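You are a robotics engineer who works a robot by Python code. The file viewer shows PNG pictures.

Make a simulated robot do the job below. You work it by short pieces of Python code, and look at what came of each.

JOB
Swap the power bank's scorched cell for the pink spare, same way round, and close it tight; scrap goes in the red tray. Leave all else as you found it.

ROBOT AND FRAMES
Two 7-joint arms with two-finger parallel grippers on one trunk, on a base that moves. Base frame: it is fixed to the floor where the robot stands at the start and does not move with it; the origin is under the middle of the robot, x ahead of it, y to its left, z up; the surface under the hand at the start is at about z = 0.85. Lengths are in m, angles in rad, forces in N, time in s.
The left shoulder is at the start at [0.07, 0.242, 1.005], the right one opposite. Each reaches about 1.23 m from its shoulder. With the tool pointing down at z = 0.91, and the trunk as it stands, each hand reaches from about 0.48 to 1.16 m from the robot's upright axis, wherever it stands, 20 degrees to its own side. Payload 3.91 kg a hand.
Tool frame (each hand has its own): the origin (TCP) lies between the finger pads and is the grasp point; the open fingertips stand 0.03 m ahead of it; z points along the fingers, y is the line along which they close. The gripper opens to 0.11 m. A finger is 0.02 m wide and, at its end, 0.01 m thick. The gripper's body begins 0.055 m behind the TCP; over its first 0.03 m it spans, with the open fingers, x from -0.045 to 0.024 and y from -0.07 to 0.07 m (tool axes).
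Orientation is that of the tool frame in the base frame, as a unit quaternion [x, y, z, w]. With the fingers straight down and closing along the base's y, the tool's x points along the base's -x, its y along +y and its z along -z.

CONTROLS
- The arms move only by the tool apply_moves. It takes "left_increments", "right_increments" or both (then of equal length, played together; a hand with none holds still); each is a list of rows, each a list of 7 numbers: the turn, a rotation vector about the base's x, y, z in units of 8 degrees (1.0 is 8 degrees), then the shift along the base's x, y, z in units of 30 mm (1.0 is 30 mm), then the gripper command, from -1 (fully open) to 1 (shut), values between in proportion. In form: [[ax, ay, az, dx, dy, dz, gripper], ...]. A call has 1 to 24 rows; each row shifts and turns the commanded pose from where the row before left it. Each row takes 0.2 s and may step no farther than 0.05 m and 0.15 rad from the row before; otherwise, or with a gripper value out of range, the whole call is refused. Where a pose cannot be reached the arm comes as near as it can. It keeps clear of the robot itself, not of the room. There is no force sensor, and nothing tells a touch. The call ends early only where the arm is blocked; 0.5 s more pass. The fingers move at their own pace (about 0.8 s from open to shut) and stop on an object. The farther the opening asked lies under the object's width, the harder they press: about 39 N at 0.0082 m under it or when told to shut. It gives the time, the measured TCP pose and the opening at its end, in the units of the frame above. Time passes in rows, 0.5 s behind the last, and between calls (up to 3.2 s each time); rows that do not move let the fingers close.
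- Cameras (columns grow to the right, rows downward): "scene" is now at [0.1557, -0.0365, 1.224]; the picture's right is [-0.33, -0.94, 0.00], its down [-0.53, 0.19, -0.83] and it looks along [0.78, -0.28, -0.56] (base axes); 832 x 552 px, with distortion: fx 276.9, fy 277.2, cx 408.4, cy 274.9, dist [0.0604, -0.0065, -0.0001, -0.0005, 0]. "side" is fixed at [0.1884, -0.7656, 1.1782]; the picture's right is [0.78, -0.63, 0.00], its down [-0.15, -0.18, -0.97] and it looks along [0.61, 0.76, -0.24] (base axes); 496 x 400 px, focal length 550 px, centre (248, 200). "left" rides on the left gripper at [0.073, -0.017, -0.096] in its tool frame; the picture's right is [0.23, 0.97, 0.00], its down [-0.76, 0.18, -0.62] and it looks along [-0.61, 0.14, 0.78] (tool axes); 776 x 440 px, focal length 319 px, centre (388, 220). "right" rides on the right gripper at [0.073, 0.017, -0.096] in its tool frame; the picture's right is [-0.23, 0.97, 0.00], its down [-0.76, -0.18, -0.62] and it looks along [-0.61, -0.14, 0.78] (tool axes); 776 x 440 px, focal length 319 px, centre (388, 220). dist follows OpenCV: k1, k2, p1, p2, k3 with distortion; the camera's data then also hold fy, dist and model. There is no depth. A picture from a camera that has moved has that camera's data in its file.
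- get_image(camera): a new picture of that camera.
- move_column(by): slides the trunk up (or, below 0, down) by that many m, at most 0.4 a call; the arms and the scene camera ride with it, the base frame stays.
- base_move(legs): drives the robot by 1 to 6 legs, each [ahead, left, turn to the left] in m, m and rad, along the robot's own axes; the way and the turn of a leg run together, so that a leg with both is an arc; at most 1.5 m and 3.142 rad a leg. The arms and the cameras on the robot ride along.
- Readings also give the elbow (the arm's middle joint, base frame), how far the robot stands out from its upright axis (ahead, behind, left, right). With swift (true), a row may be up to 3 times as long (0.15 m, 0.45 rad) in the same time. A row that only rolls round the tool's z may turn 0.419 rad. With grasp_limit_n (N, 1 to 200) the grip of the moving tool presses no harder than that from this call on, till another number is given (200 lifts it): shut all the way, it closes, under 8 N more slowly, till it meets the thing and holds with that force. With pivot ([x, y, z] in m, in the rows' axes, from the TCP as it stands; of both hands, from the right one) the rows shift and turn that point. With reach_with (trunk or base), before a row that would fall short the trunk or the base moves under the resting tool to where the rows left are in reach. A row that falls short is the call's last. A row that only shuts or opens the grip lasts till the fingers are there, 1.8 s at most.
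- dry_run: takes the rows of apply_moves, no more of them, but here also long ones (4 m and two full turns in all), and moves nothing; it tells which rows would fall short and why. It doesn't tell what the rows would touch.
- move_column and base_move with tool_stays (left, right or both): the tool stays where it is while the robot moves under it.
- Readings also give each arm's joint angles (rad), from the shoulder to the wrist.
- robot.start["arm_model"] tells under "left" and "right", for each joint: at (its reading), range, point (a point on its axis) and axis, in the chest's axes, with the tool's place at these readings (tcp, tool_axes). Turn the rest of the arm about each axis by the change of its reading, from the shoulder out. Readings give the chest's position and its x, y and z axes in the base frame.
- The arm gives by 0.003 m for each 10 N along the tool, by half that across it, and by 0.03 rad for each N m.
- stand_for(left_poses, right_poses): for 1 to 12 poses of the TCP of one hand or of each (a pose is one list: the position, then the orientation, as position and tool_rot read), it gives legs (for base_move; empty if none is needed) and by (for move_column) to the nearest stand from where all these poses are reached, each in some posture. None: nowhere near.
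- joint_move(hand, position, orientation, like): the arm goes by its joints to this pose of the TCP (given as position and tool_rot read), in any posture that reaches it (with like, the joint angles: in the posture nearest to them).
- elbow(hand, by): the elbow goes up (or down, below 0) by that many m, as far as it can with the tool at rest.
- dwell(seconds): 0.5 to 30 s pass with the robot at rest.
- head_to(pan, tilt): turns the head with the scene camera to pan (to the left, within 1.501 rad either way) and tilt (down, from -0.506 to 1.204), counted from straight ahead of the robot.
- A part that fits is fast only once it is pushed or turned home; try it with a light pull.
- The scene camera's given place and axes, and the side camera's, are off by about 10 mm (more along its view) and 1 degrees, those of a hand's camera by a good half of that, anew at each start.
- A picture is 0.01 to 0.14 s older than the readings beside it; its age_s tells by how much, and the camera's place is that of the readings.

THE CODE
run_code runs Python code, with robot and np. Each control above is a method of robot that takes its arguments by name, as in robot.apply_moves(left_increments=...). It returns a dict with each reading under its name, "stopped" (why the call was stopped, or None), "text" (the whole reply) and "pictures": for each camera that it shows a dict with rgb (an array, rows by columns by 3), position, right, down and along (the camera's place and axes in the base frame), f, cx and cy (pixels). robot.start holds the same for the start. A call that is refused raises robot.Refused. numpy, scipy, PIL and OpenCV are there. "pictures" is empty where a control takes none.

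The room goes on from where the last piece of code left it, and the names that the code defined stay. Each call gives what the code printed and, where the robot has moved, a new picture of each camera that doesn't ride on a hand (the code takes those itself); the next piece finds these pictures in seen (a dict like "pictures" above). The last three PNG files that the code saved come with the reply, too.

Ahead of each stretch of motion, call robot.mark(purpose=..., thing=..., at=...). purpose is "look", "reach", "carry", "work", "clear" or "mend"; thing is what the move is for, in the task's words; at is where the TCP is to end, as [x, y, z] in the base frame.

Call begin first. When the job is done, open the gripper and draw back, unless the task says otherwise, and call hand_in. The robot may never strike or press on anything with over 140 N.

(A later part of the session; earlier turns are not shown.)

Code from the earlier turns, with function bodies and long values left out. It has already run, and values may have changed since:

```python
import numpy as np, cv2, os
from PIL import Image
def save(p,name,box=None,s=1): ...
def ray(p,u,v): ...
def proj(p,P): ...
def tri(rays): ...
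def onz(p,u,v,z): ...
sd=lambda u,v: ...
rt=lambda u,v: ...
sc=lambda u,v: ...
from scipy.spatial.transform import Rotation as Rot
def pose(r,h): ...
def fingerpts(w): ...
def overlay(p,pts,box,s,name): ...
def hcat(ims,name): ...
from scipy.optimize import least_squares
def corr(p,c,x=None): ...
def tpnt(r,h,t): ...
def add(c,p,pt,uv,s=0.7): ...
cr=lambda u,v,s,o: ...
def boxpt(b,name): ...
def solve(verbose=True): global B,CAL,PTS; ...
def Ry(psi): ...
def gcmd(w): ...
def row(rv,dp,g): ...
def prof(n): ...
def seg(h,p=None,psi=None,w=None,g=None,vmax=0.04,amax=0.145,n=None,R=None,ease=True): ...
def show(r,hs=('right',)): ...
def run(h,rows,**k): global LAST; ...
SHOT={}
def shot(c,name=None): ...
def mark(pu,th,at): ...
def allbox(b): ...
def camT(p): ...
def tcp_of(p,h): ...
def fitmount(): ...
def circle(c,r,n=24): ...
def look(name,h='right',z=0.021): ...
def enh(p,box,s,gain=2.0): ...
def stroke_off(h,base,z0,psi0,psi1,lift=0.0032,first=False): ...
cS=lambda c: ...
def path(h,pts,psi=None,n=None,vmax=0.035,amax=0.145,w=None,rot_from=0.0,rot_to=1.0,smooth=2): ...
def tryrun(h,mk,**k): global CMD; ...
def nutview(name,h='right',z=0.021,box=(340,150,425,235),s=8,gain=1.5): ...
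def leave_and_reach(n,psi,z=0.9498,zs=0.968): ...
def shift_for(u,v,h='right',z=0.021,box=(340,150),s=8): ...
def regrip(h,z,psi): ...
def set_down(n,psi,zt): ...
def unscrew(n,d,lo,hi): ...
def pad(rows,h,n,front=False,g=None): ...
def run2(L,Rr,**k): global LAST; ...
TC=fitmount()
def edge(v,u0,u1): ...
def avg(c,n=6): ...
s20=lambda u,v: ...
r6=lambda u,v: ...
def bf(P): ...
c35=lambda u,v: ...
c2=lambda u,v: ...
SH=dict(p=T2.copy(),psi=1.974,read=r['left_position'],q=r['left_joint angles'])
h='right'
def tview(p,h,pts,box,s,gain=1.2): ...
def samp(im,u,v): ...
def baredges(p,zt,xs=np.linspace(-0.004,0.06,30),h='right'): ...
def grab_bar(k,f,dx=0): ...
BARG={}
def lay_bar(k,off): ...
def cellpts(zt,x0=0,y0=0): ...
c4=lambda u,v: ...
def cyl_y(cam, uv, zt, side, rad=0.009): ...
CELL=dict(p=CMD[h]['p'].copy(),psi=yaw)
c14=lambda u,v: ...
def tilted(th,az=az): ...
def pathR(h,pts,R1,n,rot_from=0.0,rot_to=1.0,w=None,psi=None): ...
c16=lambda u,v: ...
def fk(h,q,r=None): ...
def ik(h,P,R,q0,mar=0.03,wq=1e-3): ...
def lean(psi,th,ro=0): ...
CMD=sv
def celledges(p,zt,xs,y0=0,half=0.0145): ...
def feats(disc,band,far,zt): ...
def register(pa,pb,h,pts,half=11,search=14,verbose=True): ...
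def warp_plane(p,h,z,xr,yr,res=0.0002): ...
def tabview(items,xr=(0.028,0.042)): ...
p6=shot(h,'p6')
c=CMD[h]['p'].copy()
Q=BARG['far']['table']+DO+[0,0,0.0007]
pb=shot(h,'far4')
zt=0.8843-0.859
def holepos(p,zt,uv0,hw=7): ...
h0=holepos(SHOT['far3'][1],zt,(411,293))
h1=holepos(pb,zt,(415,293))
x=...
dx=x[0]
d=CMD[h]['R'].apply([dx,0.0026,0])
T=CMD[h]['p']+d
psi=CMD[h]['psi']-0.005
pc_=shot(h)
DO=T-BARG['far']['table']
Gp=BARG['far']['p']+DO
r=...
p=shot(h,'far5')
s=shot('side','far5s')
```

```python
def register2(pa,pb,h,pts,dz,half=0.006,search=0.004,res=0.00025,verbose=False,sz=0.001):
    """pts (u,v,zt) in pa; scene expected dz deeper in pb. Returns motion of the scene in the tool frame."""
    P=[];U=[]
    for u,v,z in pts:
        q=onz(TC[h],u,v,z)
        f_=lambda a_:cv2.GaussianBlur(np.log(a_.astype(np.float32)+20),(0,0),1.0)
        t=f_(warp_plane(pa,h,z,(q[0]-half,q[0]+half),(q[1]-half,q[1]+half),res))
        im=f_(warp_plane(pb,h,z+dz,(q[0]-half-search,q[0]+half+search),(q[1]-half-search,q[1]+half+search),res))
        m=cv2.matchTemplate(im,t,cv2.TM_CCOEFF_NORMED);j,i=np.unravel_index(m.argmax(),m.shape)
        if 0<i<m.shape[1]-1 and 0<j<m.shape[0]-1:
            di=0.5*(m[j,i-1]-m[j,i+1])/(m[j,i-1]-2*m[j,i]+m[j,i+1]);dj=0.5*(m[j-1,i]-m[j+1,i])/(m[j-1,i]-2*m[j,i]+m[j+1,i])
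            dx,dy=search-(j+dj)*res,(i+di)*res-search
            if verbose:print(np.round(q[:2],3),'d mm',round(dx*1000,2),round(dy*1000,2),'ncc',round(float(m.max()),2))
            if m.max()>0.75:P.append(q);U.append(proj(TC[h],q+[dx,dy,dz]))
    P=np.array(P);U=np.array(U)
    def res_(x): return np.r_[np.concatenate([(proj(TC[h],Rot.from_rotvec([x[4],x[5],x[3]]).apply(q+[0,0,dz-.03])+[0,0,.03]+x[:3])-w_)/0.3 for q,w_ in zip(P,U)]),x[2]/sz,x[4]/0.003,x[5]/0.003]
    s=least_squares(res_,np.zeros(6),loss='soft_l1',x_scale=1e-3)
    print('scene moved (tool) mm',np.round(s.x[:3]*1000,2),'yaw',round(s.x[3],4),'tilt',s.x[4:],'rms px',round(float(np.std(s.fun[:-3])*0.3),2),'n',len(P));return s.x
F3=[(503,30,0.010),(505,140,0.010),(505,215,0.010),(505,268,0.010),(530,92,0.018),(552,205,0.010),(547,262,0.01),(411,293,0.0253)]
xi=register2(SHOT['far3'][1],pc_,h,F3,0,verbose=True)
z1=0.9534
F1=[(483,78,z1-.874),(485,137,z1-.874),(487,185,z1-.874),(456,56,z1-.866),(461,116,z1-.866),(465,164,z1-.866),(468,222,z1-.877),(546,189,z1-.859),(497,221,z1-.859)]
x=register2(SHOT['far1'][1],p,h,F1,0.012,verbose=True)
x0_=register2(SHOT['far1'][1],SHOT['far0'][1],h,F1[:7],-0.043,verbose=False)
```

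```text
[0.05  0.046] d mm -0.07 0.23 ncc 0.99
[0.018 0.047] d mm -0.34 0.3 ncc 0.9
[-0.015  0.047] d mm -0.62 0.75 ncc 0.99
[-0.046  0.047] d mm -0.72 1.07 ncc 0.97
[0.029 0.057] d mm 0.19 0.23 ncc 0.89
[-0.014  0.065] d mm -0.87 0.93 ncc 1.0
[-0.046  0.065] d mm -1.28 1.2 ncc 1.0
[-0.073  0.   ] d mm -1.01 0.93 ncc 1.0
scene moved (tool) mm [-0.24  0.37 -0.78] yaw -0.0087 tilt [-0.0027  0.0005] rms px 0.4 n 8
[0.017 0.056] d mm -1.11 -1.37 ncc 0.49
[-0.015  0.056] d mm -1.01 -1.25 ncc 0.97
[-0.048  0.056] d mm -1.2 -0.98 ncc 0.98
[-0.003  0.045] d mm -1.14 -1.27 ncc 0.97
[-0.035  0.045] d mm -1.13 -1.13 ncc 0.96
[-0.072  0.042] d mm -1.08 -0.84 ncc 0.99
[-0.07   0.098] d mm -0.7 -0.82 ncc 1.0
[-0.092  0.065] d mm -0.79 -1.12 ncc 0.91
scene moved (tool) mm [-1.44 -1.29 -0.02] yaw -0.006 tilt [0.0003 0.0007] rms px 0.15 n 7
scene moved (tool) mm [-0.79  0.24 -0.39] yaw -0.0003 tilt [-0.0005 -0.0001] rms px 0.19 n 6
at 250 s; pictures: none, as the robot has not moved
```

```python
def tmove(h,dx,dy,dz,dyaw=0,n=2):
    d=CMD[h]['R'].apply([dx,dy,0]);d[2]=dz
    return seg(h,CMD[h]['p']+d,psi=CMD[h]['psi']-dyaw,n=n)
r=run(h,tmove(h,-0.0007,-0.00145,-0.003,-0.006))
p=shot(h,'far6');x=register2(SHOT['far1'][1],p,h,F1,0.009)
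ex_,ey_=x[0]+0.0006,x[1]-0.0001
print(ex_,ey_)
if max(abs(ex_),abs(ey_))<0.0009 and abs(x[3])<0.008:
    r=run(h,tmove(h,ex_*0.6,ey_*0.6,-0.008,x[3]*0.5,n=3))
    s=shot('side');enh(s,(210,205,350,290),6,1.3).save('a.png')
```

```text
t 250.5 stopped None
right [ 0.718  -0.1913  0.9622] err mm [-0.8501  0.1385  1.4   ] rot err [ 0.0039 -0.005  -0.0001] w 0.0148 q [-0.712, 2.164, 0.82, 2.037, 1.962, -1.382, -0.92]
scene moved (tool) mm [ 0.06  0.58 -0.32] yaw 0.0025 tilt [-0.0017 -0.0003] rms px 0.13 n 7
0.0006610128249273156 0.0004752540307573219
t 251.4 stopped None
right [ 0.7168 -0.1917  0.9547] err mm [-1.9413  0.2147  1.9   ] rot err [ 0.0039 -0.005   0.0011] w 0.0148 q [-0.719, 2.162, 0.813, 2.044, 1.951, -1.37, -0.915]
at 251 s; pictures: scene, side, a.png
```

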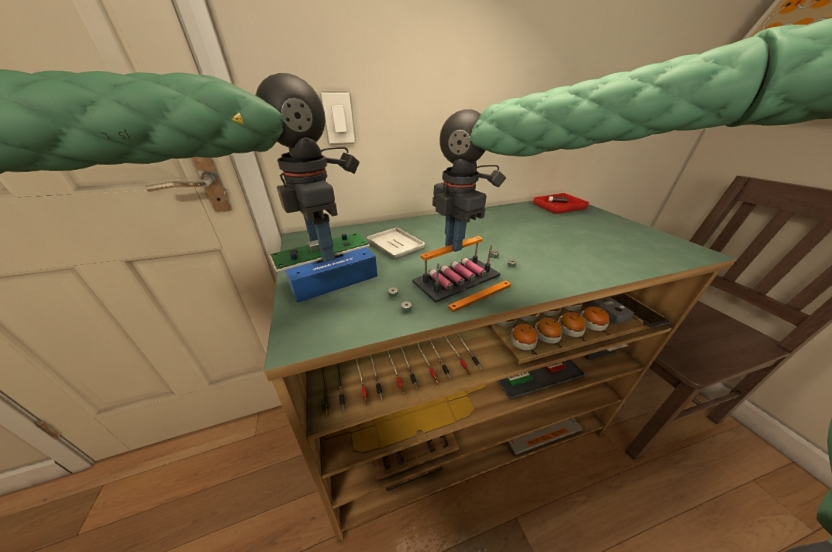

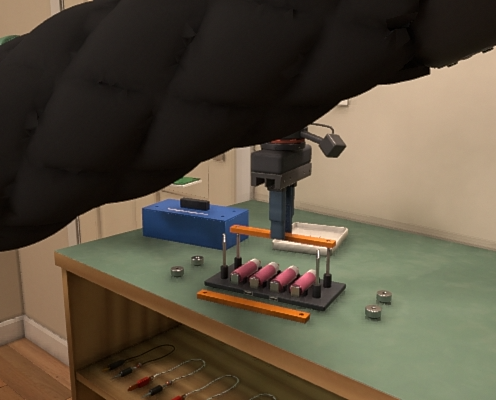

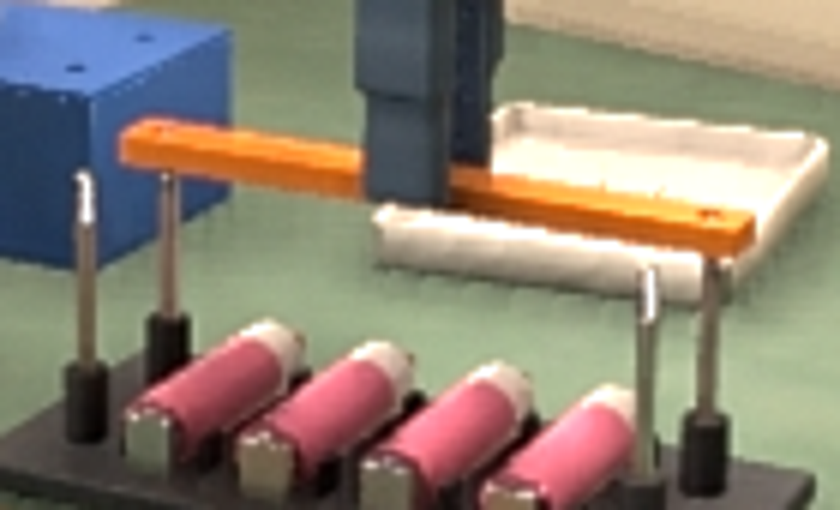

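```python
T=CMD[h]['p'].copy();T[2]=0.9072
r=run(h,seg(h,T,n=6))
s1=shot('side');p=shot(h,'far7')
x=register2(SHOT['far0'][1],p,h,[(509,122,0.036),(509,178,0.036),(509,231,0.036),(474,80,0.044),(478,152,0.044),(485,271,0.033)],0)
assert r['right_position'][2]<0.9125
DO=T-BARG['far']['p'];DO[2]=0;print(DO);dpsi=CMD[h]['psi']-BARG['far']['psi'];print(dpsi)
mark('clear','let go of the far bar',T+[0,0,0.03])
r=run(h,seg(h,T+[0,0,0.001],w=0.028,n=2))
Q=BARG['near']['table']+DO+[0,0,0.0007];psi=BARG['near']['psi']+dpsi
mark('reach','near orange bar',Q)
r=run(h,path(h,[[T[0],T[1],0.94],[Q[0],Q[1],0.94],Q+[0,0,0.012]],psi=psi,vmax=0.03)+seg(h,Q,n=2))
pb=shot(h,'near4');s2=shot('side')
hcat([enh(q,(210,215,350,320),5,1.3) for q in(s1,s2)],'a.png')
hcat([enh(q,(150,0,500,310),2,1.2) for q in(SHOT['near3'][1],pb)],'b.png')
print(baredges(SHOT['near3'][1],0.025),baredges(pb,0.025))
```

```text
t 252.9 stopped None
right [ 0.7174 -0.1901  0.9123] err mm [-1.3413  1.8147  5.1   ] rot err [ 0.0039 -0.005   0.0011] w 0.0148 q [-0.77, 2.161, 0.792, 2.061, 1.899, -1.314, -0.897]
scene moved (tool) mm [0.65 0.11 1.14] yaw 0.002 tilt [0.     0.0012] rms px 0.12 n 4
[-0.      0.0004  0.    ]
-0.006251903686386617
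t 254.1 stopped None
right [ 0.717  -0.1904  0.9088] err mm [-1.7413  1.5147  0.6   ] rot err [ 0.005  -0.0033  0.0011] w 0.028 q [-0.77, 2.161, 0.791, 2.063, 1.899, -1.312, -0.895]
t 256.4 stopped None
right [ 0.6264 -0.2321  0.8844] err mm [-1.3657 -1.1353  2.7   ] rot err [ 0.005  -0.0033  0.0022] w 0.028 q [-0.679, 1.988, 0.717, 2.278, 1.806, -1.353, -0.815]
[-0.     -0.0078] 0.0 30
[0.001  0.0083] 0.00011551055792684829 30
[ 0.0017 -0.0085] 5.947566325769524e-05 30
[0.0013 0.0078] 0.00011092208103616476 30
[0.0005 0.0002] [ 0.0015 -0.0003]
at 256 s; pictures: scene, side, a.png, b.png
```

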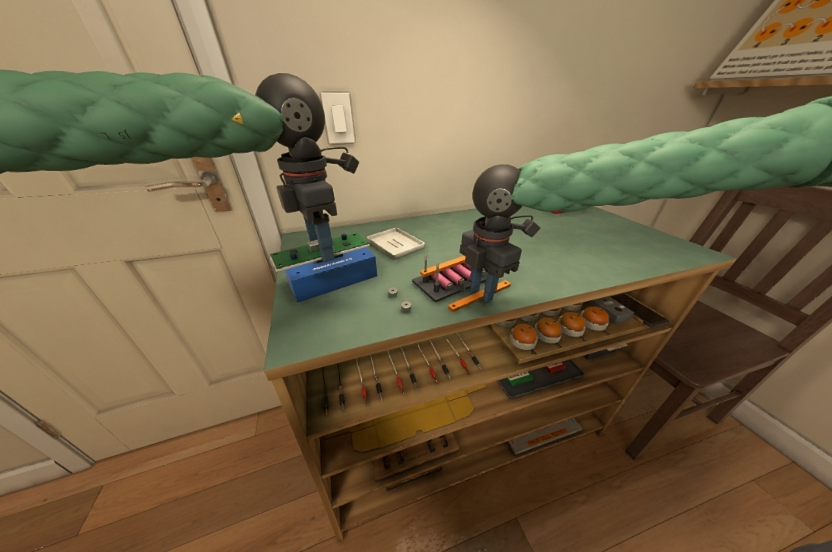

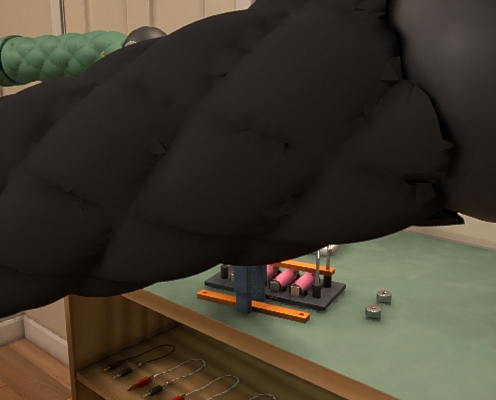

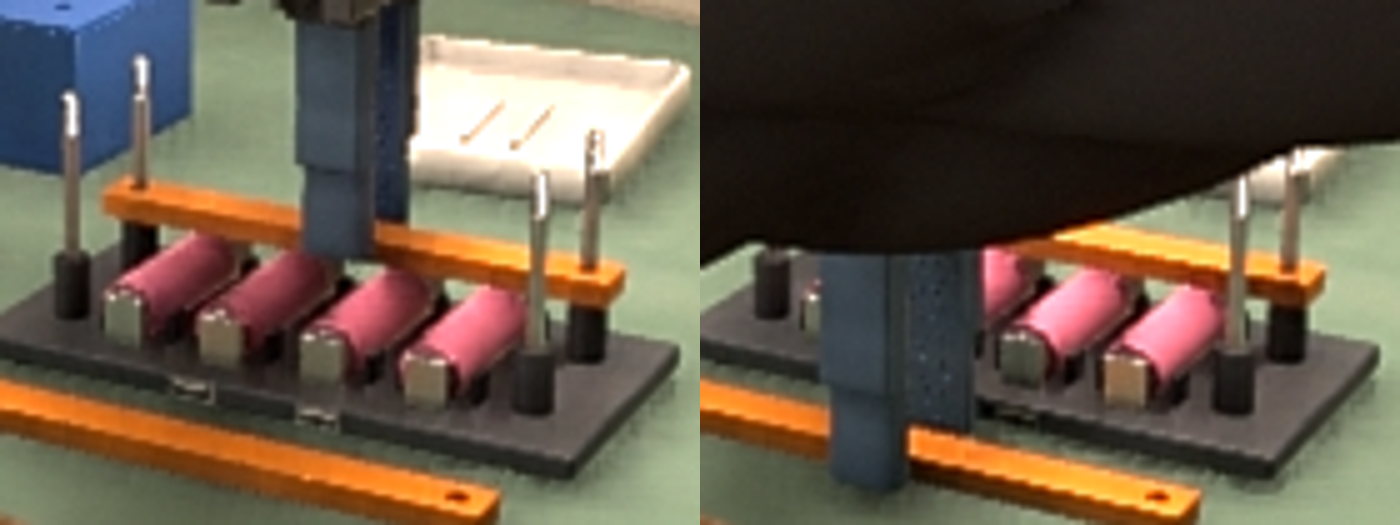

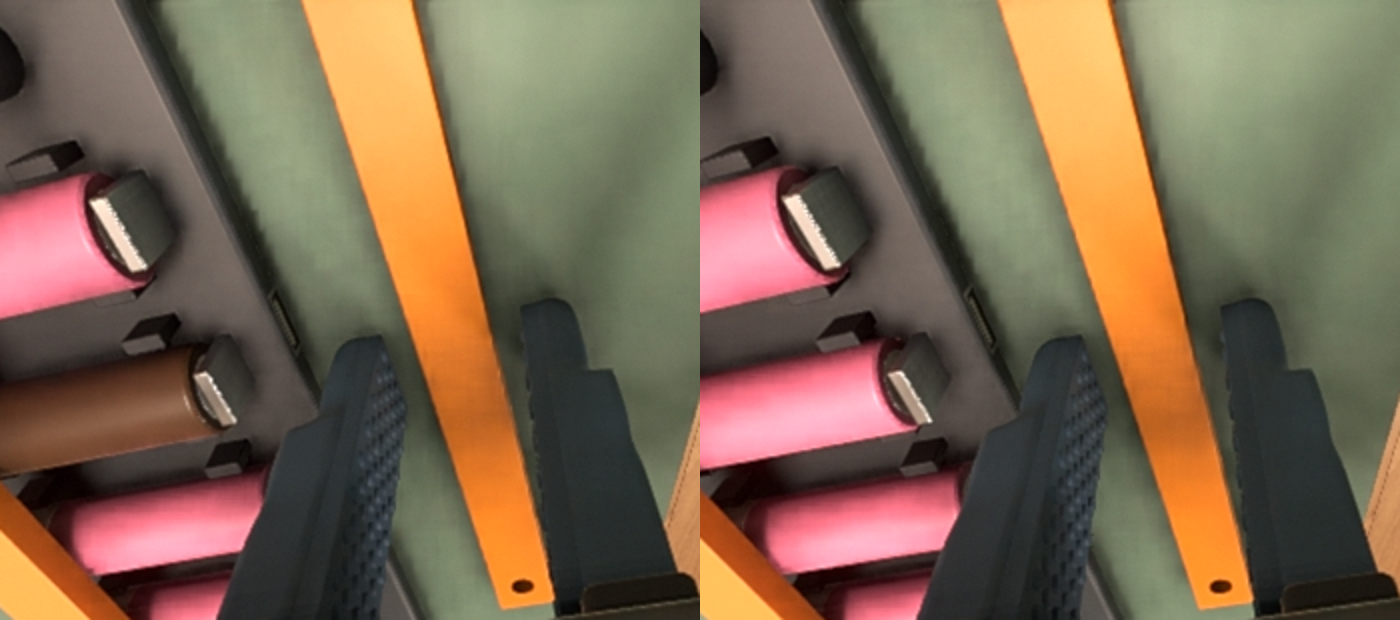

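```python
N3=[(209,117,0.010),(258,200,0.010),(226,167,0.018),(264,228,0.018),(292,160,0.027),(411,293,0.0253),(175,80,0.018)]
xi=register2(SHOT['near3'][1],pb,h,N3,0,verbose=True)
print('touch vs released');register2(SHOT['near3'][1],SHOT['near2'][1],h,N3[:5],0)
assert abs(xi[0])<0.002
r=run(h,tmove(h,xi[0],-0.0004,0,0.001,n=1))
pc_=shot(h);xi=register2(SHOT['near3'][1],pc_,h,N3,0)
T=CMD[h]['p'].copy()
DO=T-BARG['near']['table'];DO[2]=0;print(DO)
Gp=BARG['near']['p']+DO
mark('carry','near orange bar, back on its studs',Gp)
r=run(h,seg(h,g=1.0,n=1))
r=run(h,seg(h,T+[0,0,0.012],n=2)+path(h,[[T[0],T[1],Gp[2]+0.072],Gp+[0,0,0.072],Gp+[0,0,0.060]],vmax=0.028)+seg(h,Gp+[0,0,0.056],n=2))
p=shot(h,'near5');s=shot('side','near5s')
hcat([enh(q,(180,0,530,310),2,1.2) for q in(SHOT['near1'][1],p)],'a.png')
hcat([enh(q,(210,215,350,300),5,1.3) for q in(SHOT['near1s'][1],s)],'b.png')
```

```text
[ 0.046 -0.044] d mm 0.72 -0.72 ncc 0.99
[ 0.014 -0.044] d mm 0.57 -0.72 ncc 0.77
[ 0.026 -0.054] d mm 0.99 -0.32 ncc 0.71
[-0.005 -0.054] d mm 0.56 -0.74 ncc 0.99
[ 0.019 -0.032] d mm 0.58 -0.59 ncc 0.99
[-0.073  0.   ] d mm 0.02 -0.56 ncc 1.0
[ 0.058 -0.053] d mm 0.77 -0.77 ncc 0.99
scene moved (tool) mm [ 0.81 -0.41 -0.54] yaw 0.0005 tilt [-0.0005 -0.0003] rms px 0.07 n 6
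touch vs released
scene moved (tool) mm [ 1.    0.23 -0.42] yaw -0.0018 tilt [ 0.0002 -0.0008] rms px 0.08 n 5
t 256.6 stopped None
right [ 0.6263 -0.232   0.8846] err mm [-2.1485 -0.4402  2.9   ] rot err [ 0.005  -0.0033  0.0032] w 0.028 q [-0.679, 1.988, 0.717, 2.278, 1.806, -1.353, -0.815]
scene moved (tool) mm [ 0.9 -0.3 -0. ] yaw 0.0011 tilt [-0.0007 -0.0002] rms px 0.1 n 6
[ 0.0007 -0.0002  0.    ]
t 257.6 stopped None
right [ 0.6278 -0.2313  0.8822] err mm [-0.6485  0.2598  0.5   ] rot err [0.0055 0.0011 0.0032] w 0.0148 q [-0.679, 1.988, 0.717, 2.272, 1.81, -1.353, -0.82]
t 260.0 stopped None
right [ 0.6803 -0.2086  0.9662] err mm [-0.5135  0.4453  1.4   ] rot err [0.0055 0.0011 0.0032] w 0.0147 q [-0.658, 2.098, 0.806, 2.117, 1.957, -1.415, -0.894]
at 260 s; pictures: scene, side, a.png, b.png
```

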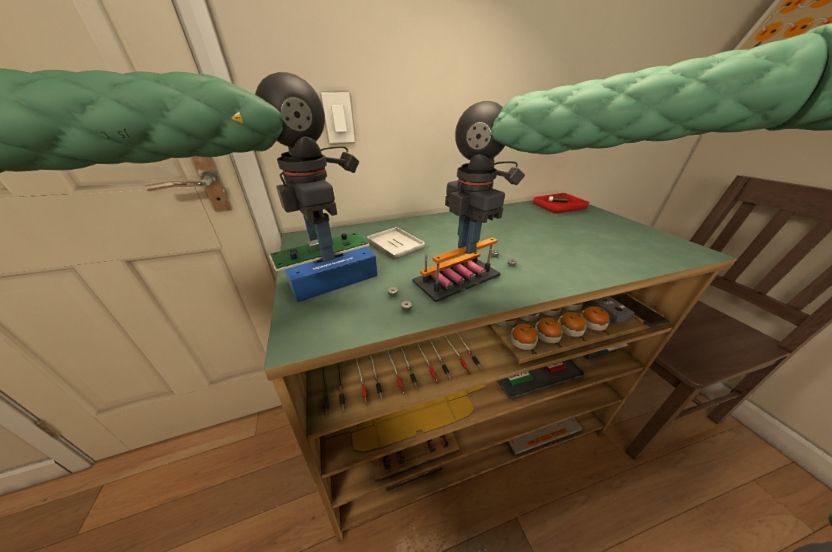

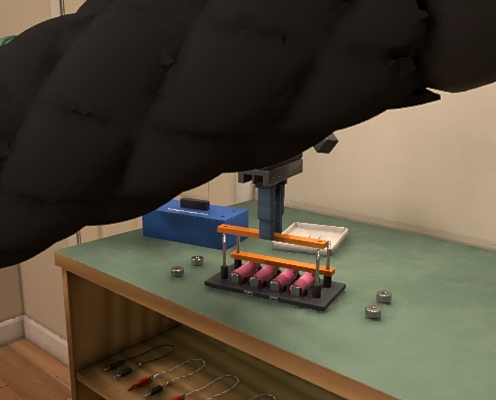

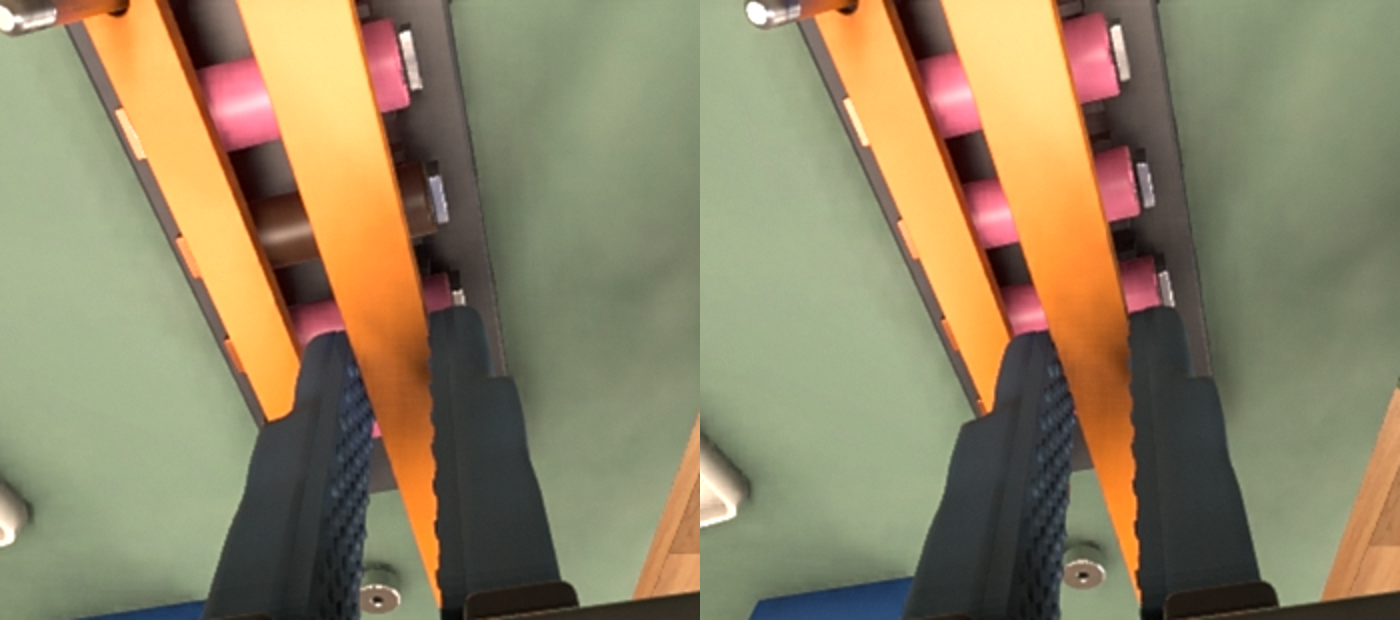

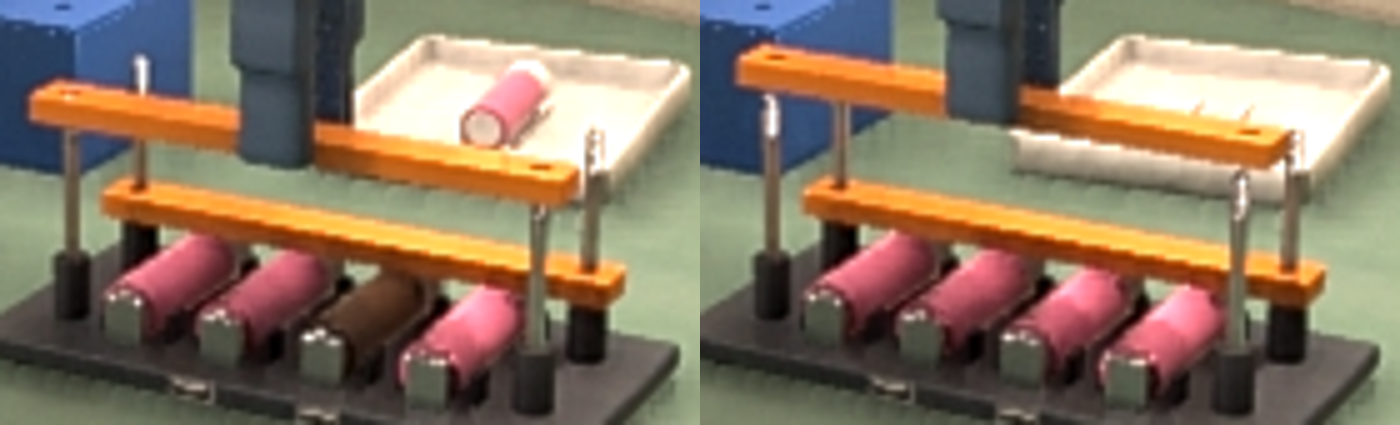

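```python
z1=0.9531
N1=[(386,28,z1-.874),(398,98,z1-.874),(246,67,z1-.875),(275,128,z1-.875),(298,178,z1-.875),(380,52,z1-.868),(370,297,z1-.863),(283,36,z1-.872)]
x=register2(SHOT['near1'][1],p,h,N1,0.013,verbose=True)
xs=register2(SHOT['near1'][1],SHOT['near0'][1],h,N1[:6],-0.043)
tgt=xs[:2]*0.6
r=run(h,tmove(h,(x[0]-tgt[0])*0.85,(x[1]-tgt[1])*0.85,-0.0035,x[3]*0.8))
p=shot(h,'near6');x=register2(SHOT['near1'][1],p,h,N1,0.0095)
s=shot('side');hcat([enh(q,(210,215,350,300),5,1.3) for q in(SHOT['near1s'][1],s)],'b.png')
```

```text
[0.049 0.014] d mm -0.65 2.27 ncc 0.96
[ 0.048 -0.056] d mm -0.52 1.93 ncc 0.97
[ 0.016 -0.056] d mm -0.49 1.86 ncc 0.97
[-0.016 -0.056] d mm -0.84 1.84 ncc 0.99
[0.039 0.008] d mm -0.44 2.32 ncc 0.92
[-0.152 -0.047] d mm 0.64 2.23 ncc 0.95
[ 0.056 -0.034] d mm -0.47 1.67 ncc 0.99
scene moved (tool) mm [-0.9   2.18 -0.57] yaw 0.0013 tilt [0.0001 0.0073] rms px 0.23 n 7
scene moved (tool) mm [0.31 0.38 1.24] yaw 0.0133 tilt [-0.0009 -0.0003] rms px 0.4 n 3
t 260.7 stopped None
right [ 0.6772 -0.2084  0.9639] err mm [-1.7297  0.4272  2.6   ] rot err [0.0055 0.0011 0.0043] w 0.0147 q [-0.658, 2.094, 0.805, 2.124, 1.953, -1.412, -0.888]
scene moved (tool) mm [ 0.18 -0.11  0.65] yaw 0.0005 tilt [-0.0002  0.0065] rms px 0.31 n 7
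at 261 s; pictures: scene, side, b.png
```

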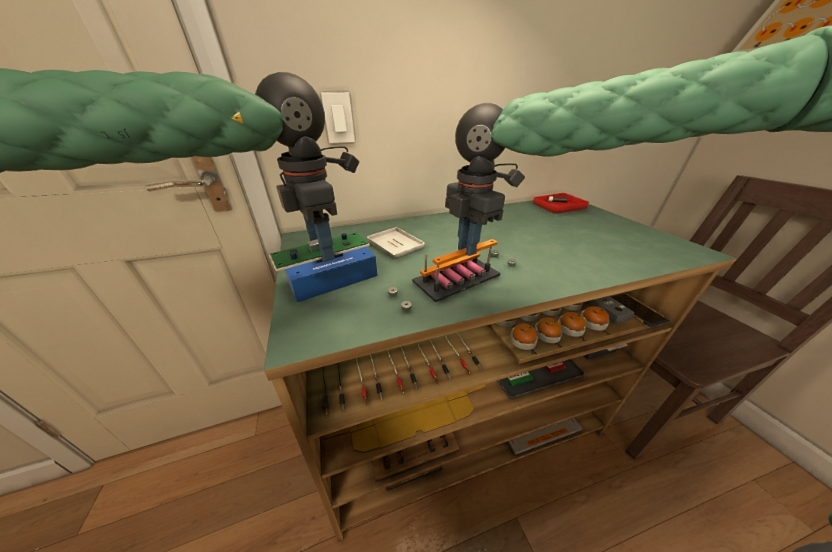

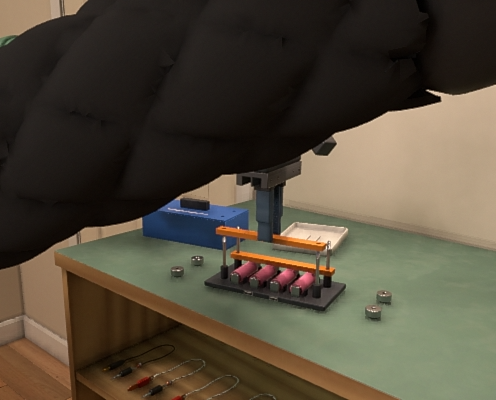

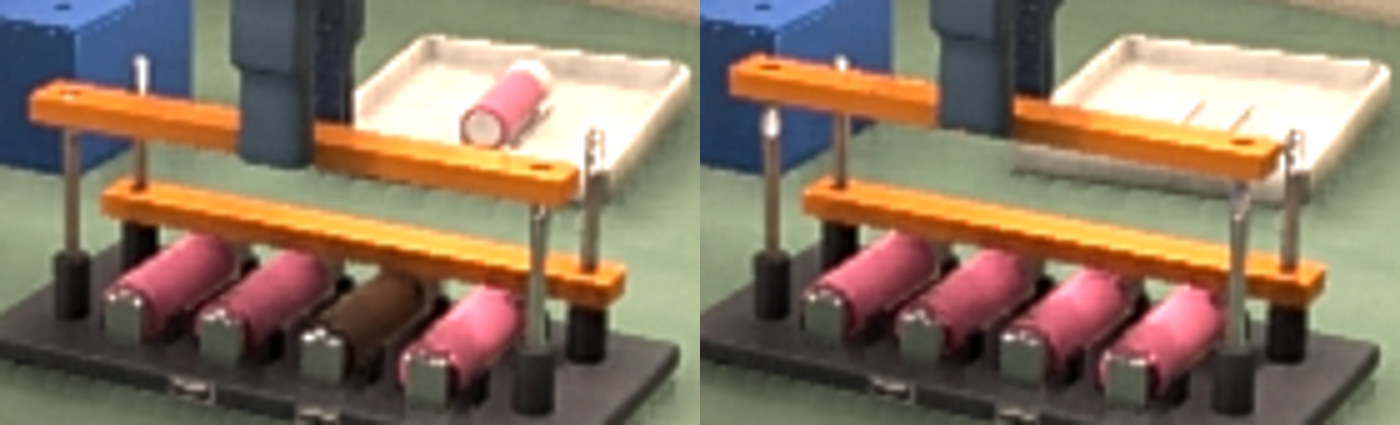

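```python
r=run(h,tmove(h,0,0,-0.009,0,n=3))
assert r['right_position'][2]-CMD[h]['p'][2]<0.0035
T=CMD[h]['p'].copy();T[2]=0.9080
r=run(h,seg(h,T,n=6));s1=shot('side')
assert r['right_position'][2]<0.9128
DO=T-BARG['near']['p'];DO[2]=0;print(DO)
WAIT=np.array([0.76,-0.45,1.0])
mark('clear','let go of the near bar',WAIT)
r=run(h,seg(h,T+[0,0,0.0008],w=0.028,n=2)+seg(h,T+[0,0,0.016],n=1)+path(h,[[T[0],T[1],1.0],[0.70,-0.27,1.005],WAIT],psi=3.4,w=0.032,vmax=0.035,rot_from=0.15))
s2=shot('side','bars2');pr=shot(h,'wait2')
hcat([enh(q,(200,215,350,320),5,1.3) for q in(SHOT['bars_s'][1],s2)],'a.png')
enh(pr,(0,0,400,300),3,1.2).save('b.png')
```

```text
t 261.5 stopped None
right [ 0.6782 -0.2086  0.955 ] err mm [-0.7297  0.2272  2.7   ] rot err [0.0083 0.0017 0.0043] w 0.0147 q [-0.665, 2.093, 0.796, 2.131, 1.941, -1.398, -0.885]
t 263.0 stopped None
right [ 0.6775 -0.2085  0.9126] err mm [-1.4297  0.3272  4.6   ] rot err [0.01   0.0006 0.0043] w 0.0147 q [-0.709, 2.093, 0.759, 2.149, 1.887, -1.335, -0.873]
[-0.0012  0.0001  0.    ]
t 266.9 stopped None
right [ 0.759  -0.4505  1.0013] err mm [-1.  -0.5  1.3] rot err [0.0091 0.0072 0.0002] w 0.0317 q [-0.651, 1.805, 0.873, 1.82, 1.808, -1.716, -2.768]
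at 267 s; pictures: scene, side, a.png, b.png
```

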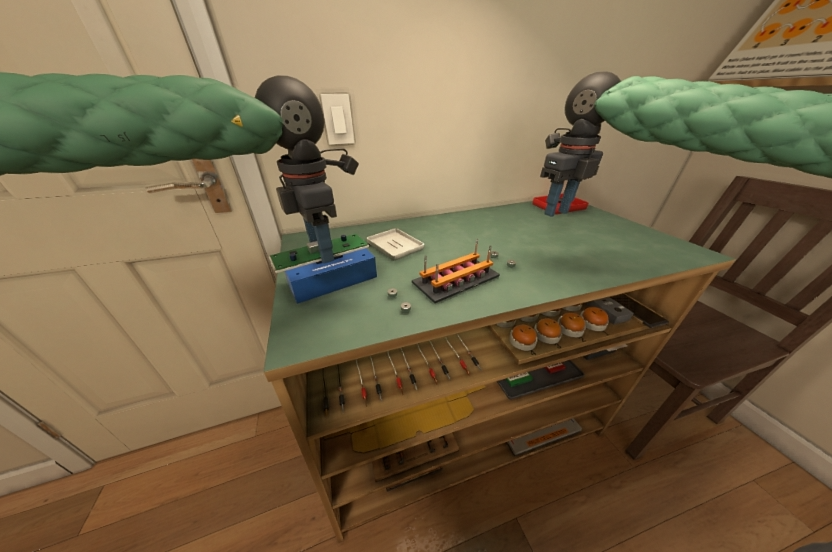

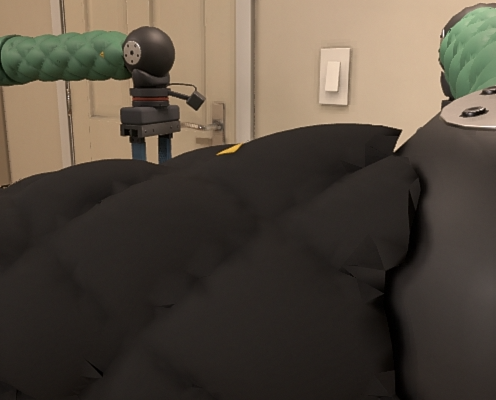

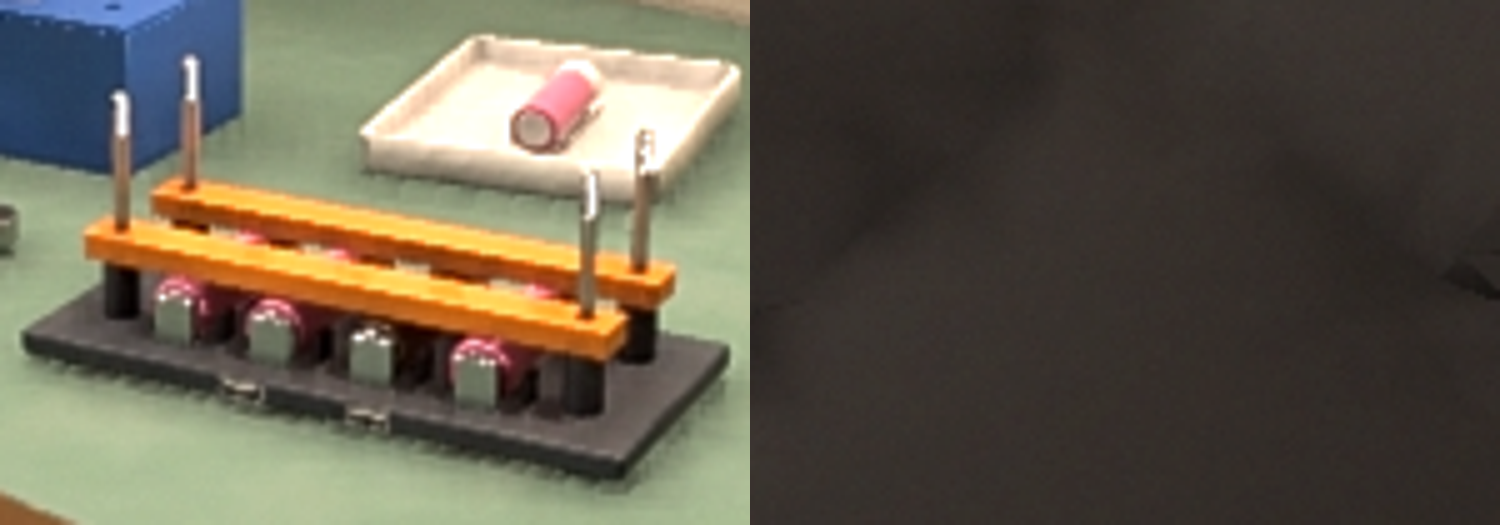

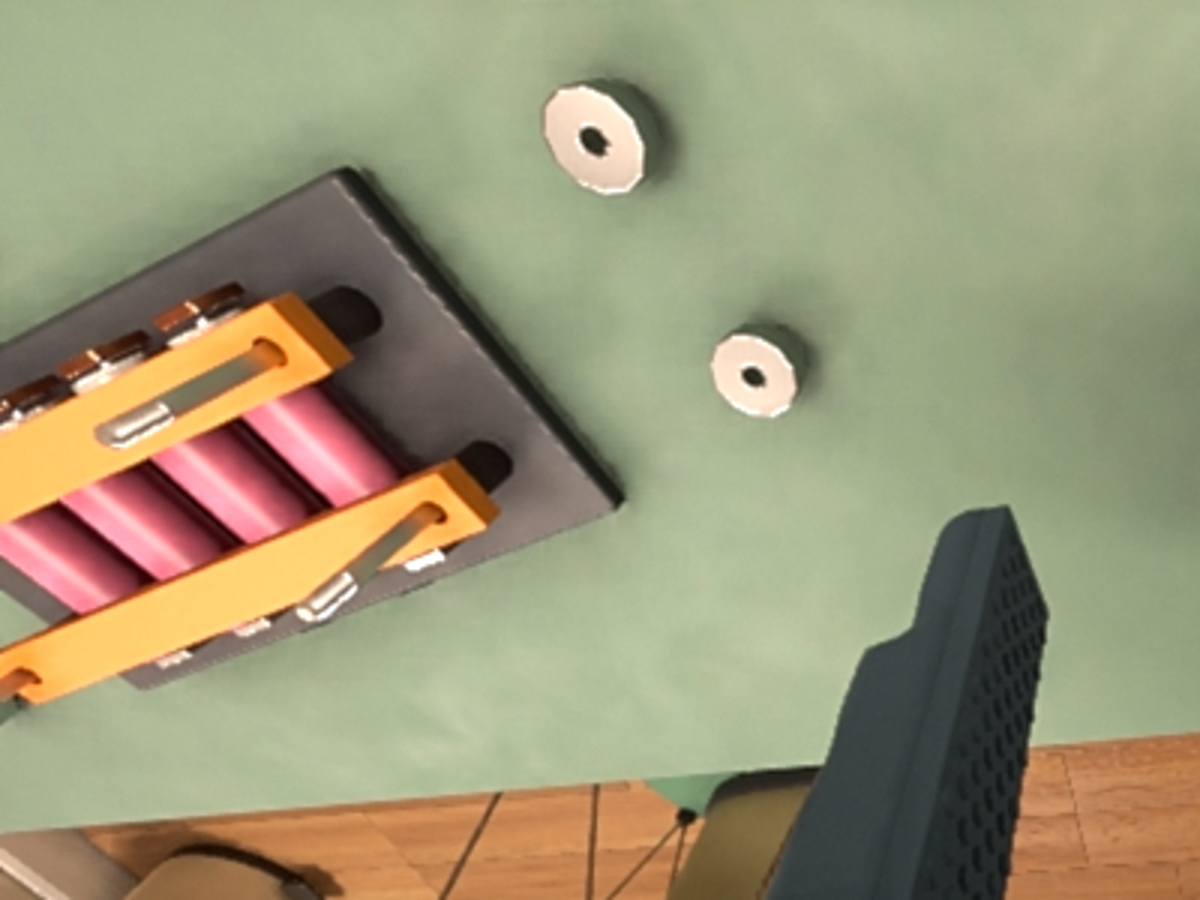

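```python
hcat([enh(q,(200,215,350,320),4.5,1.3) for q in(SHOT['near0s'][1],s1)],'b.png')
h='left';T2=SH['p']
mark('carry','white sheet with the green board, back on the studs',T2)
r=run(h,path(h,[T2+[0,0.04,0.085],T2+[0,0,0.08],T2+[0,0,0.055]],vmax=0.025)+seg(h,T2+[0,0,0.049],n=2))
p=shot(h,'sh6');pr=shot('right','sh6r')
im=np.vstack([SHOT['sh4'][1]['rgb'][:320],p['rgb'][:320]]);enh({'rgb':im},(0,0,776,640),1.8,1.15).save('a.png')
enh(pr,(0,60,200,260),5,1.2).save('c.png')
```

```text
t 270.9 stopped None
left [ 0.6981 -0.1978  0.9638] err mm [-2.4677  2.8931  1.3   ] rot err [-0.0031  0.0031  0.0071] w 0.0573 q [1.862, -0.065, -1.597, 1.482, -1.279, 1.545, 0.178]
at 271 s; pictures: scene, side, b.png, a.png, c.png
```

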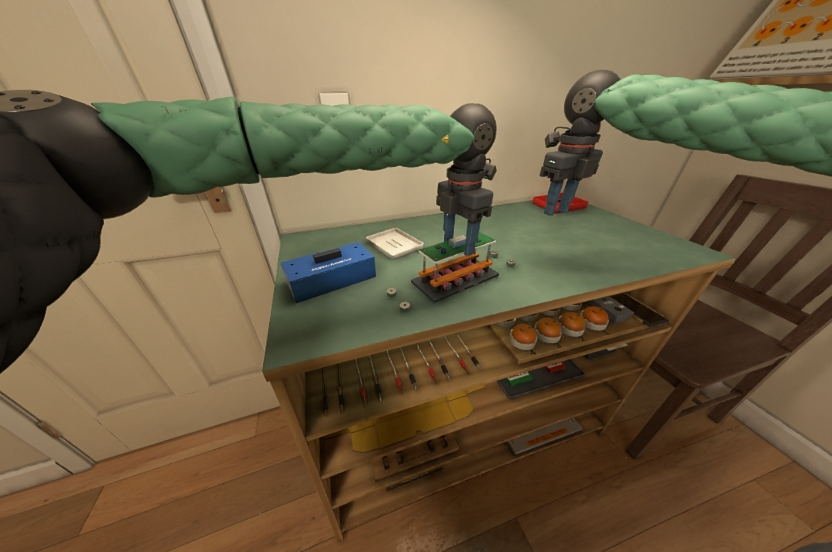

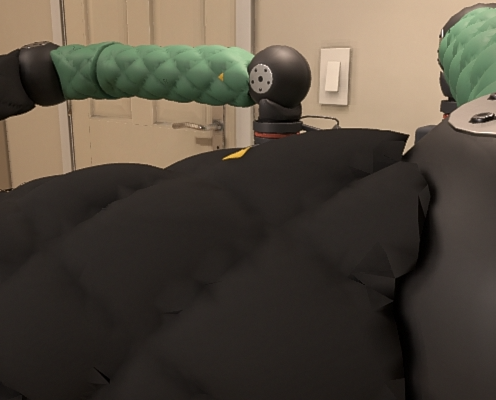

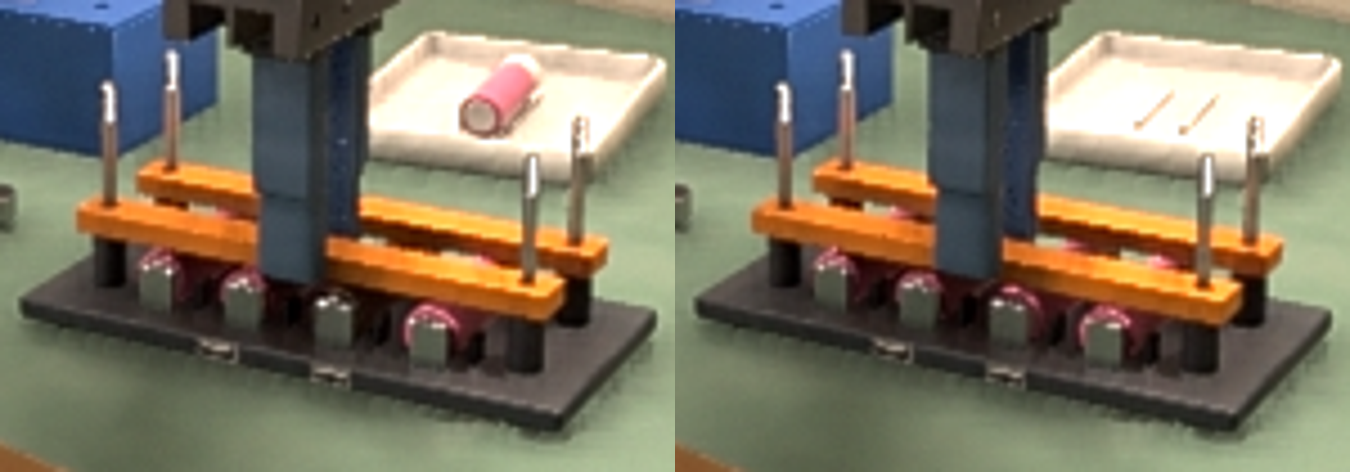

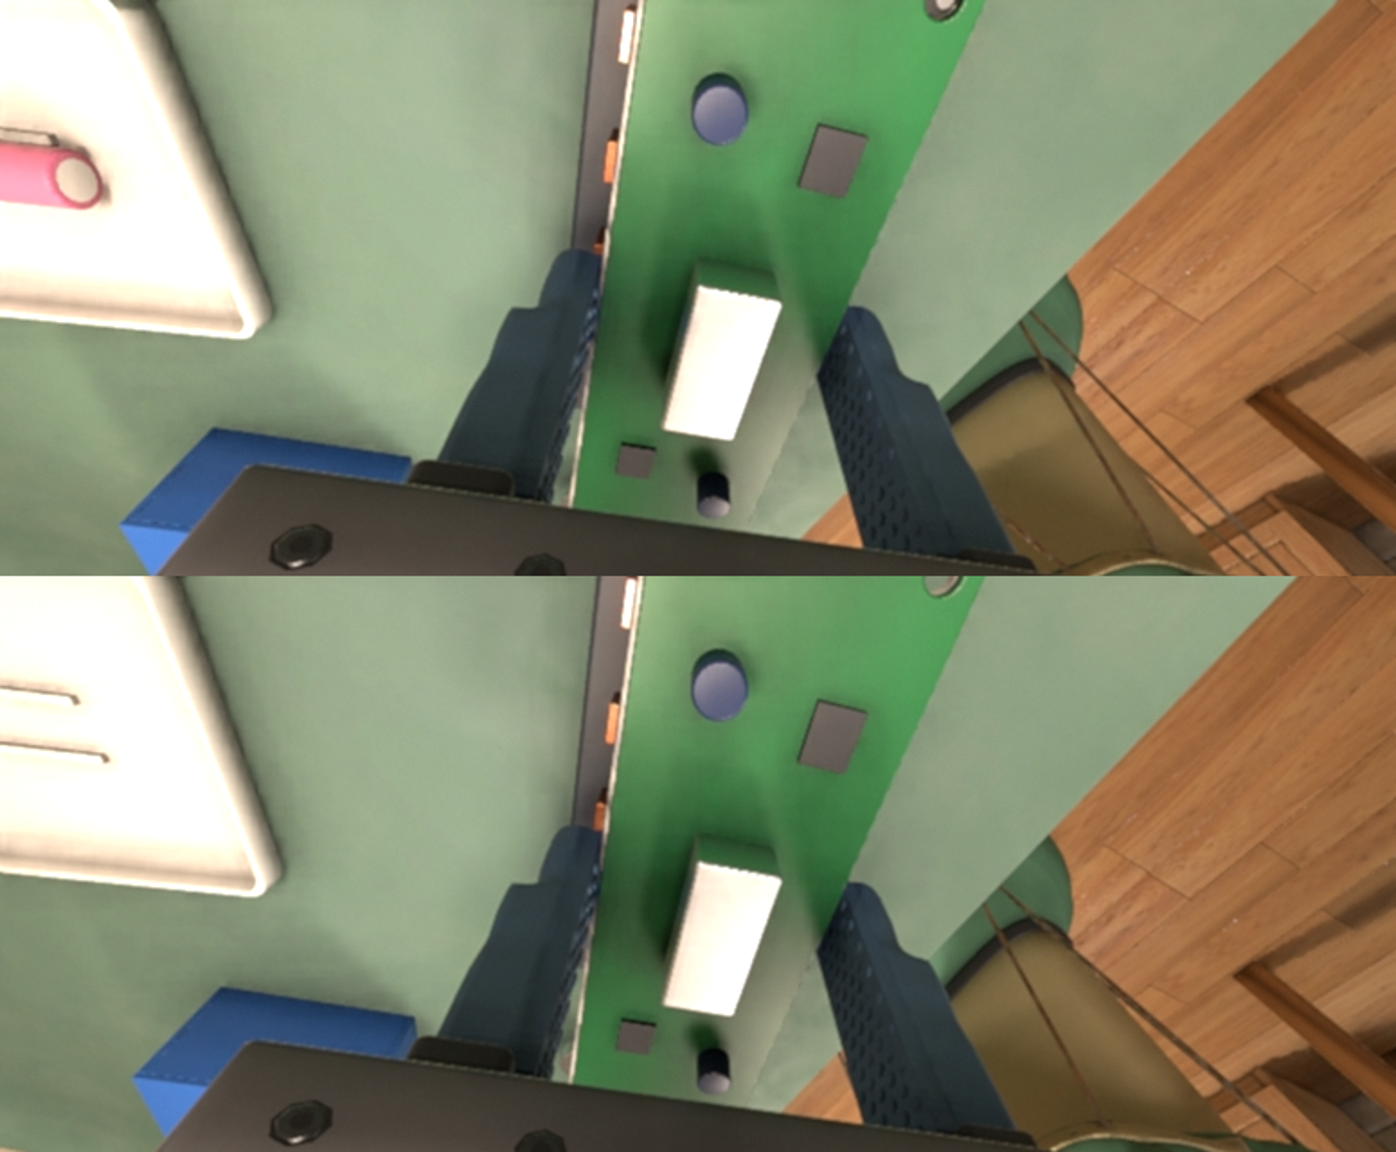

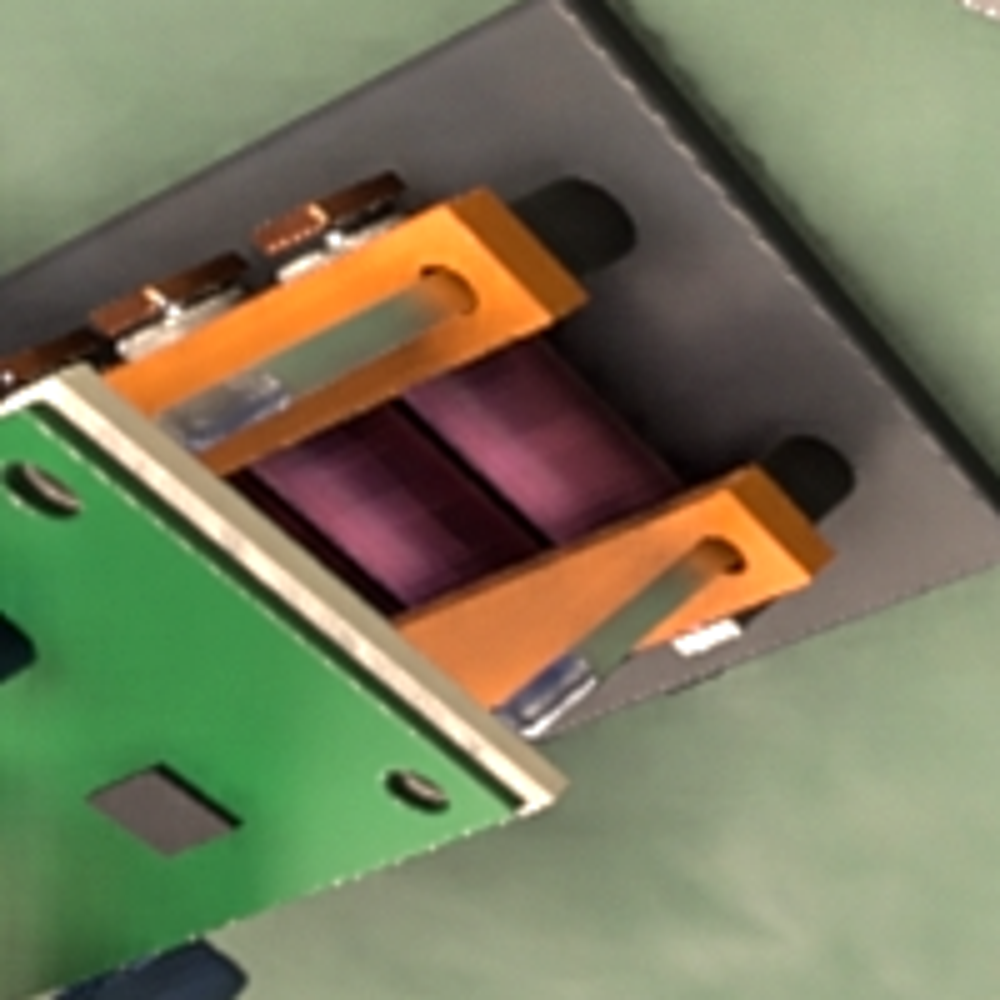

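```python
z1=0.9512
L4=[(141,181,z1-.863),(120,240,z1-.851),(68,291,z1-.909),(29,77,z1-.856),(226,254,z1-.851)]
x=register2(SHOT['sh4'][1],p,h,L4,0.013,half=0.009,search=0.005,verbose=True)
x2=register2(SHOT['sh4'][1],p,h,[(345,32,z1-.875),(337,99,z1-.875),(338,76,z1-.875)],0.013,half=0.0025,search=0.004,verbose=True)
ims=[]
for pp,z in((SHOT['sh4'][1],z1-.875),(p,z1-.875+0.013),(SHOT['sh2'][1],0.9155-.875)):
    a_=warp_plane(pp,h,z,(-0.025,0.06),(-0.052,-0.026),0.0001);ims.append(Image.fromarray(a_))
hcat(ims+[enh(k,(505,0,545,25),9,1.2) for k in(SHOT['sh4'][1],p)],'a.png')
```

```text
[-0.074 -0.156] d mm -0.66 -3.32 ncc 1.0
[-0.148 -0.196] d mm -2.04 -4.78 ncc 1.0
[-0.146 -0.113] d mm -3.06 4.59 ncc 0.72
scene moved (tool) mm [-0.25 -1.45 -1.02] yaw 0.0068 tilt [ 0.0029 -0.0043] rms px 0.2 n 2
[ 0.043 -0.035] d mm 0.58 -0.78 ncc 0.99
[ 0.012 -0.034] d mm 0.18 -0.86 ncc 0.97
[ 0.023 -0.035] d mm 0.34 -1.04 ncc 0.98
scene moved (tool) mm [ 0.53 -0.88 -1.07] yaw 0.0035 tilt [ 0.0002 -0.0001] rms px 0.18 n 3
at 271 s; pictures: a.png
```

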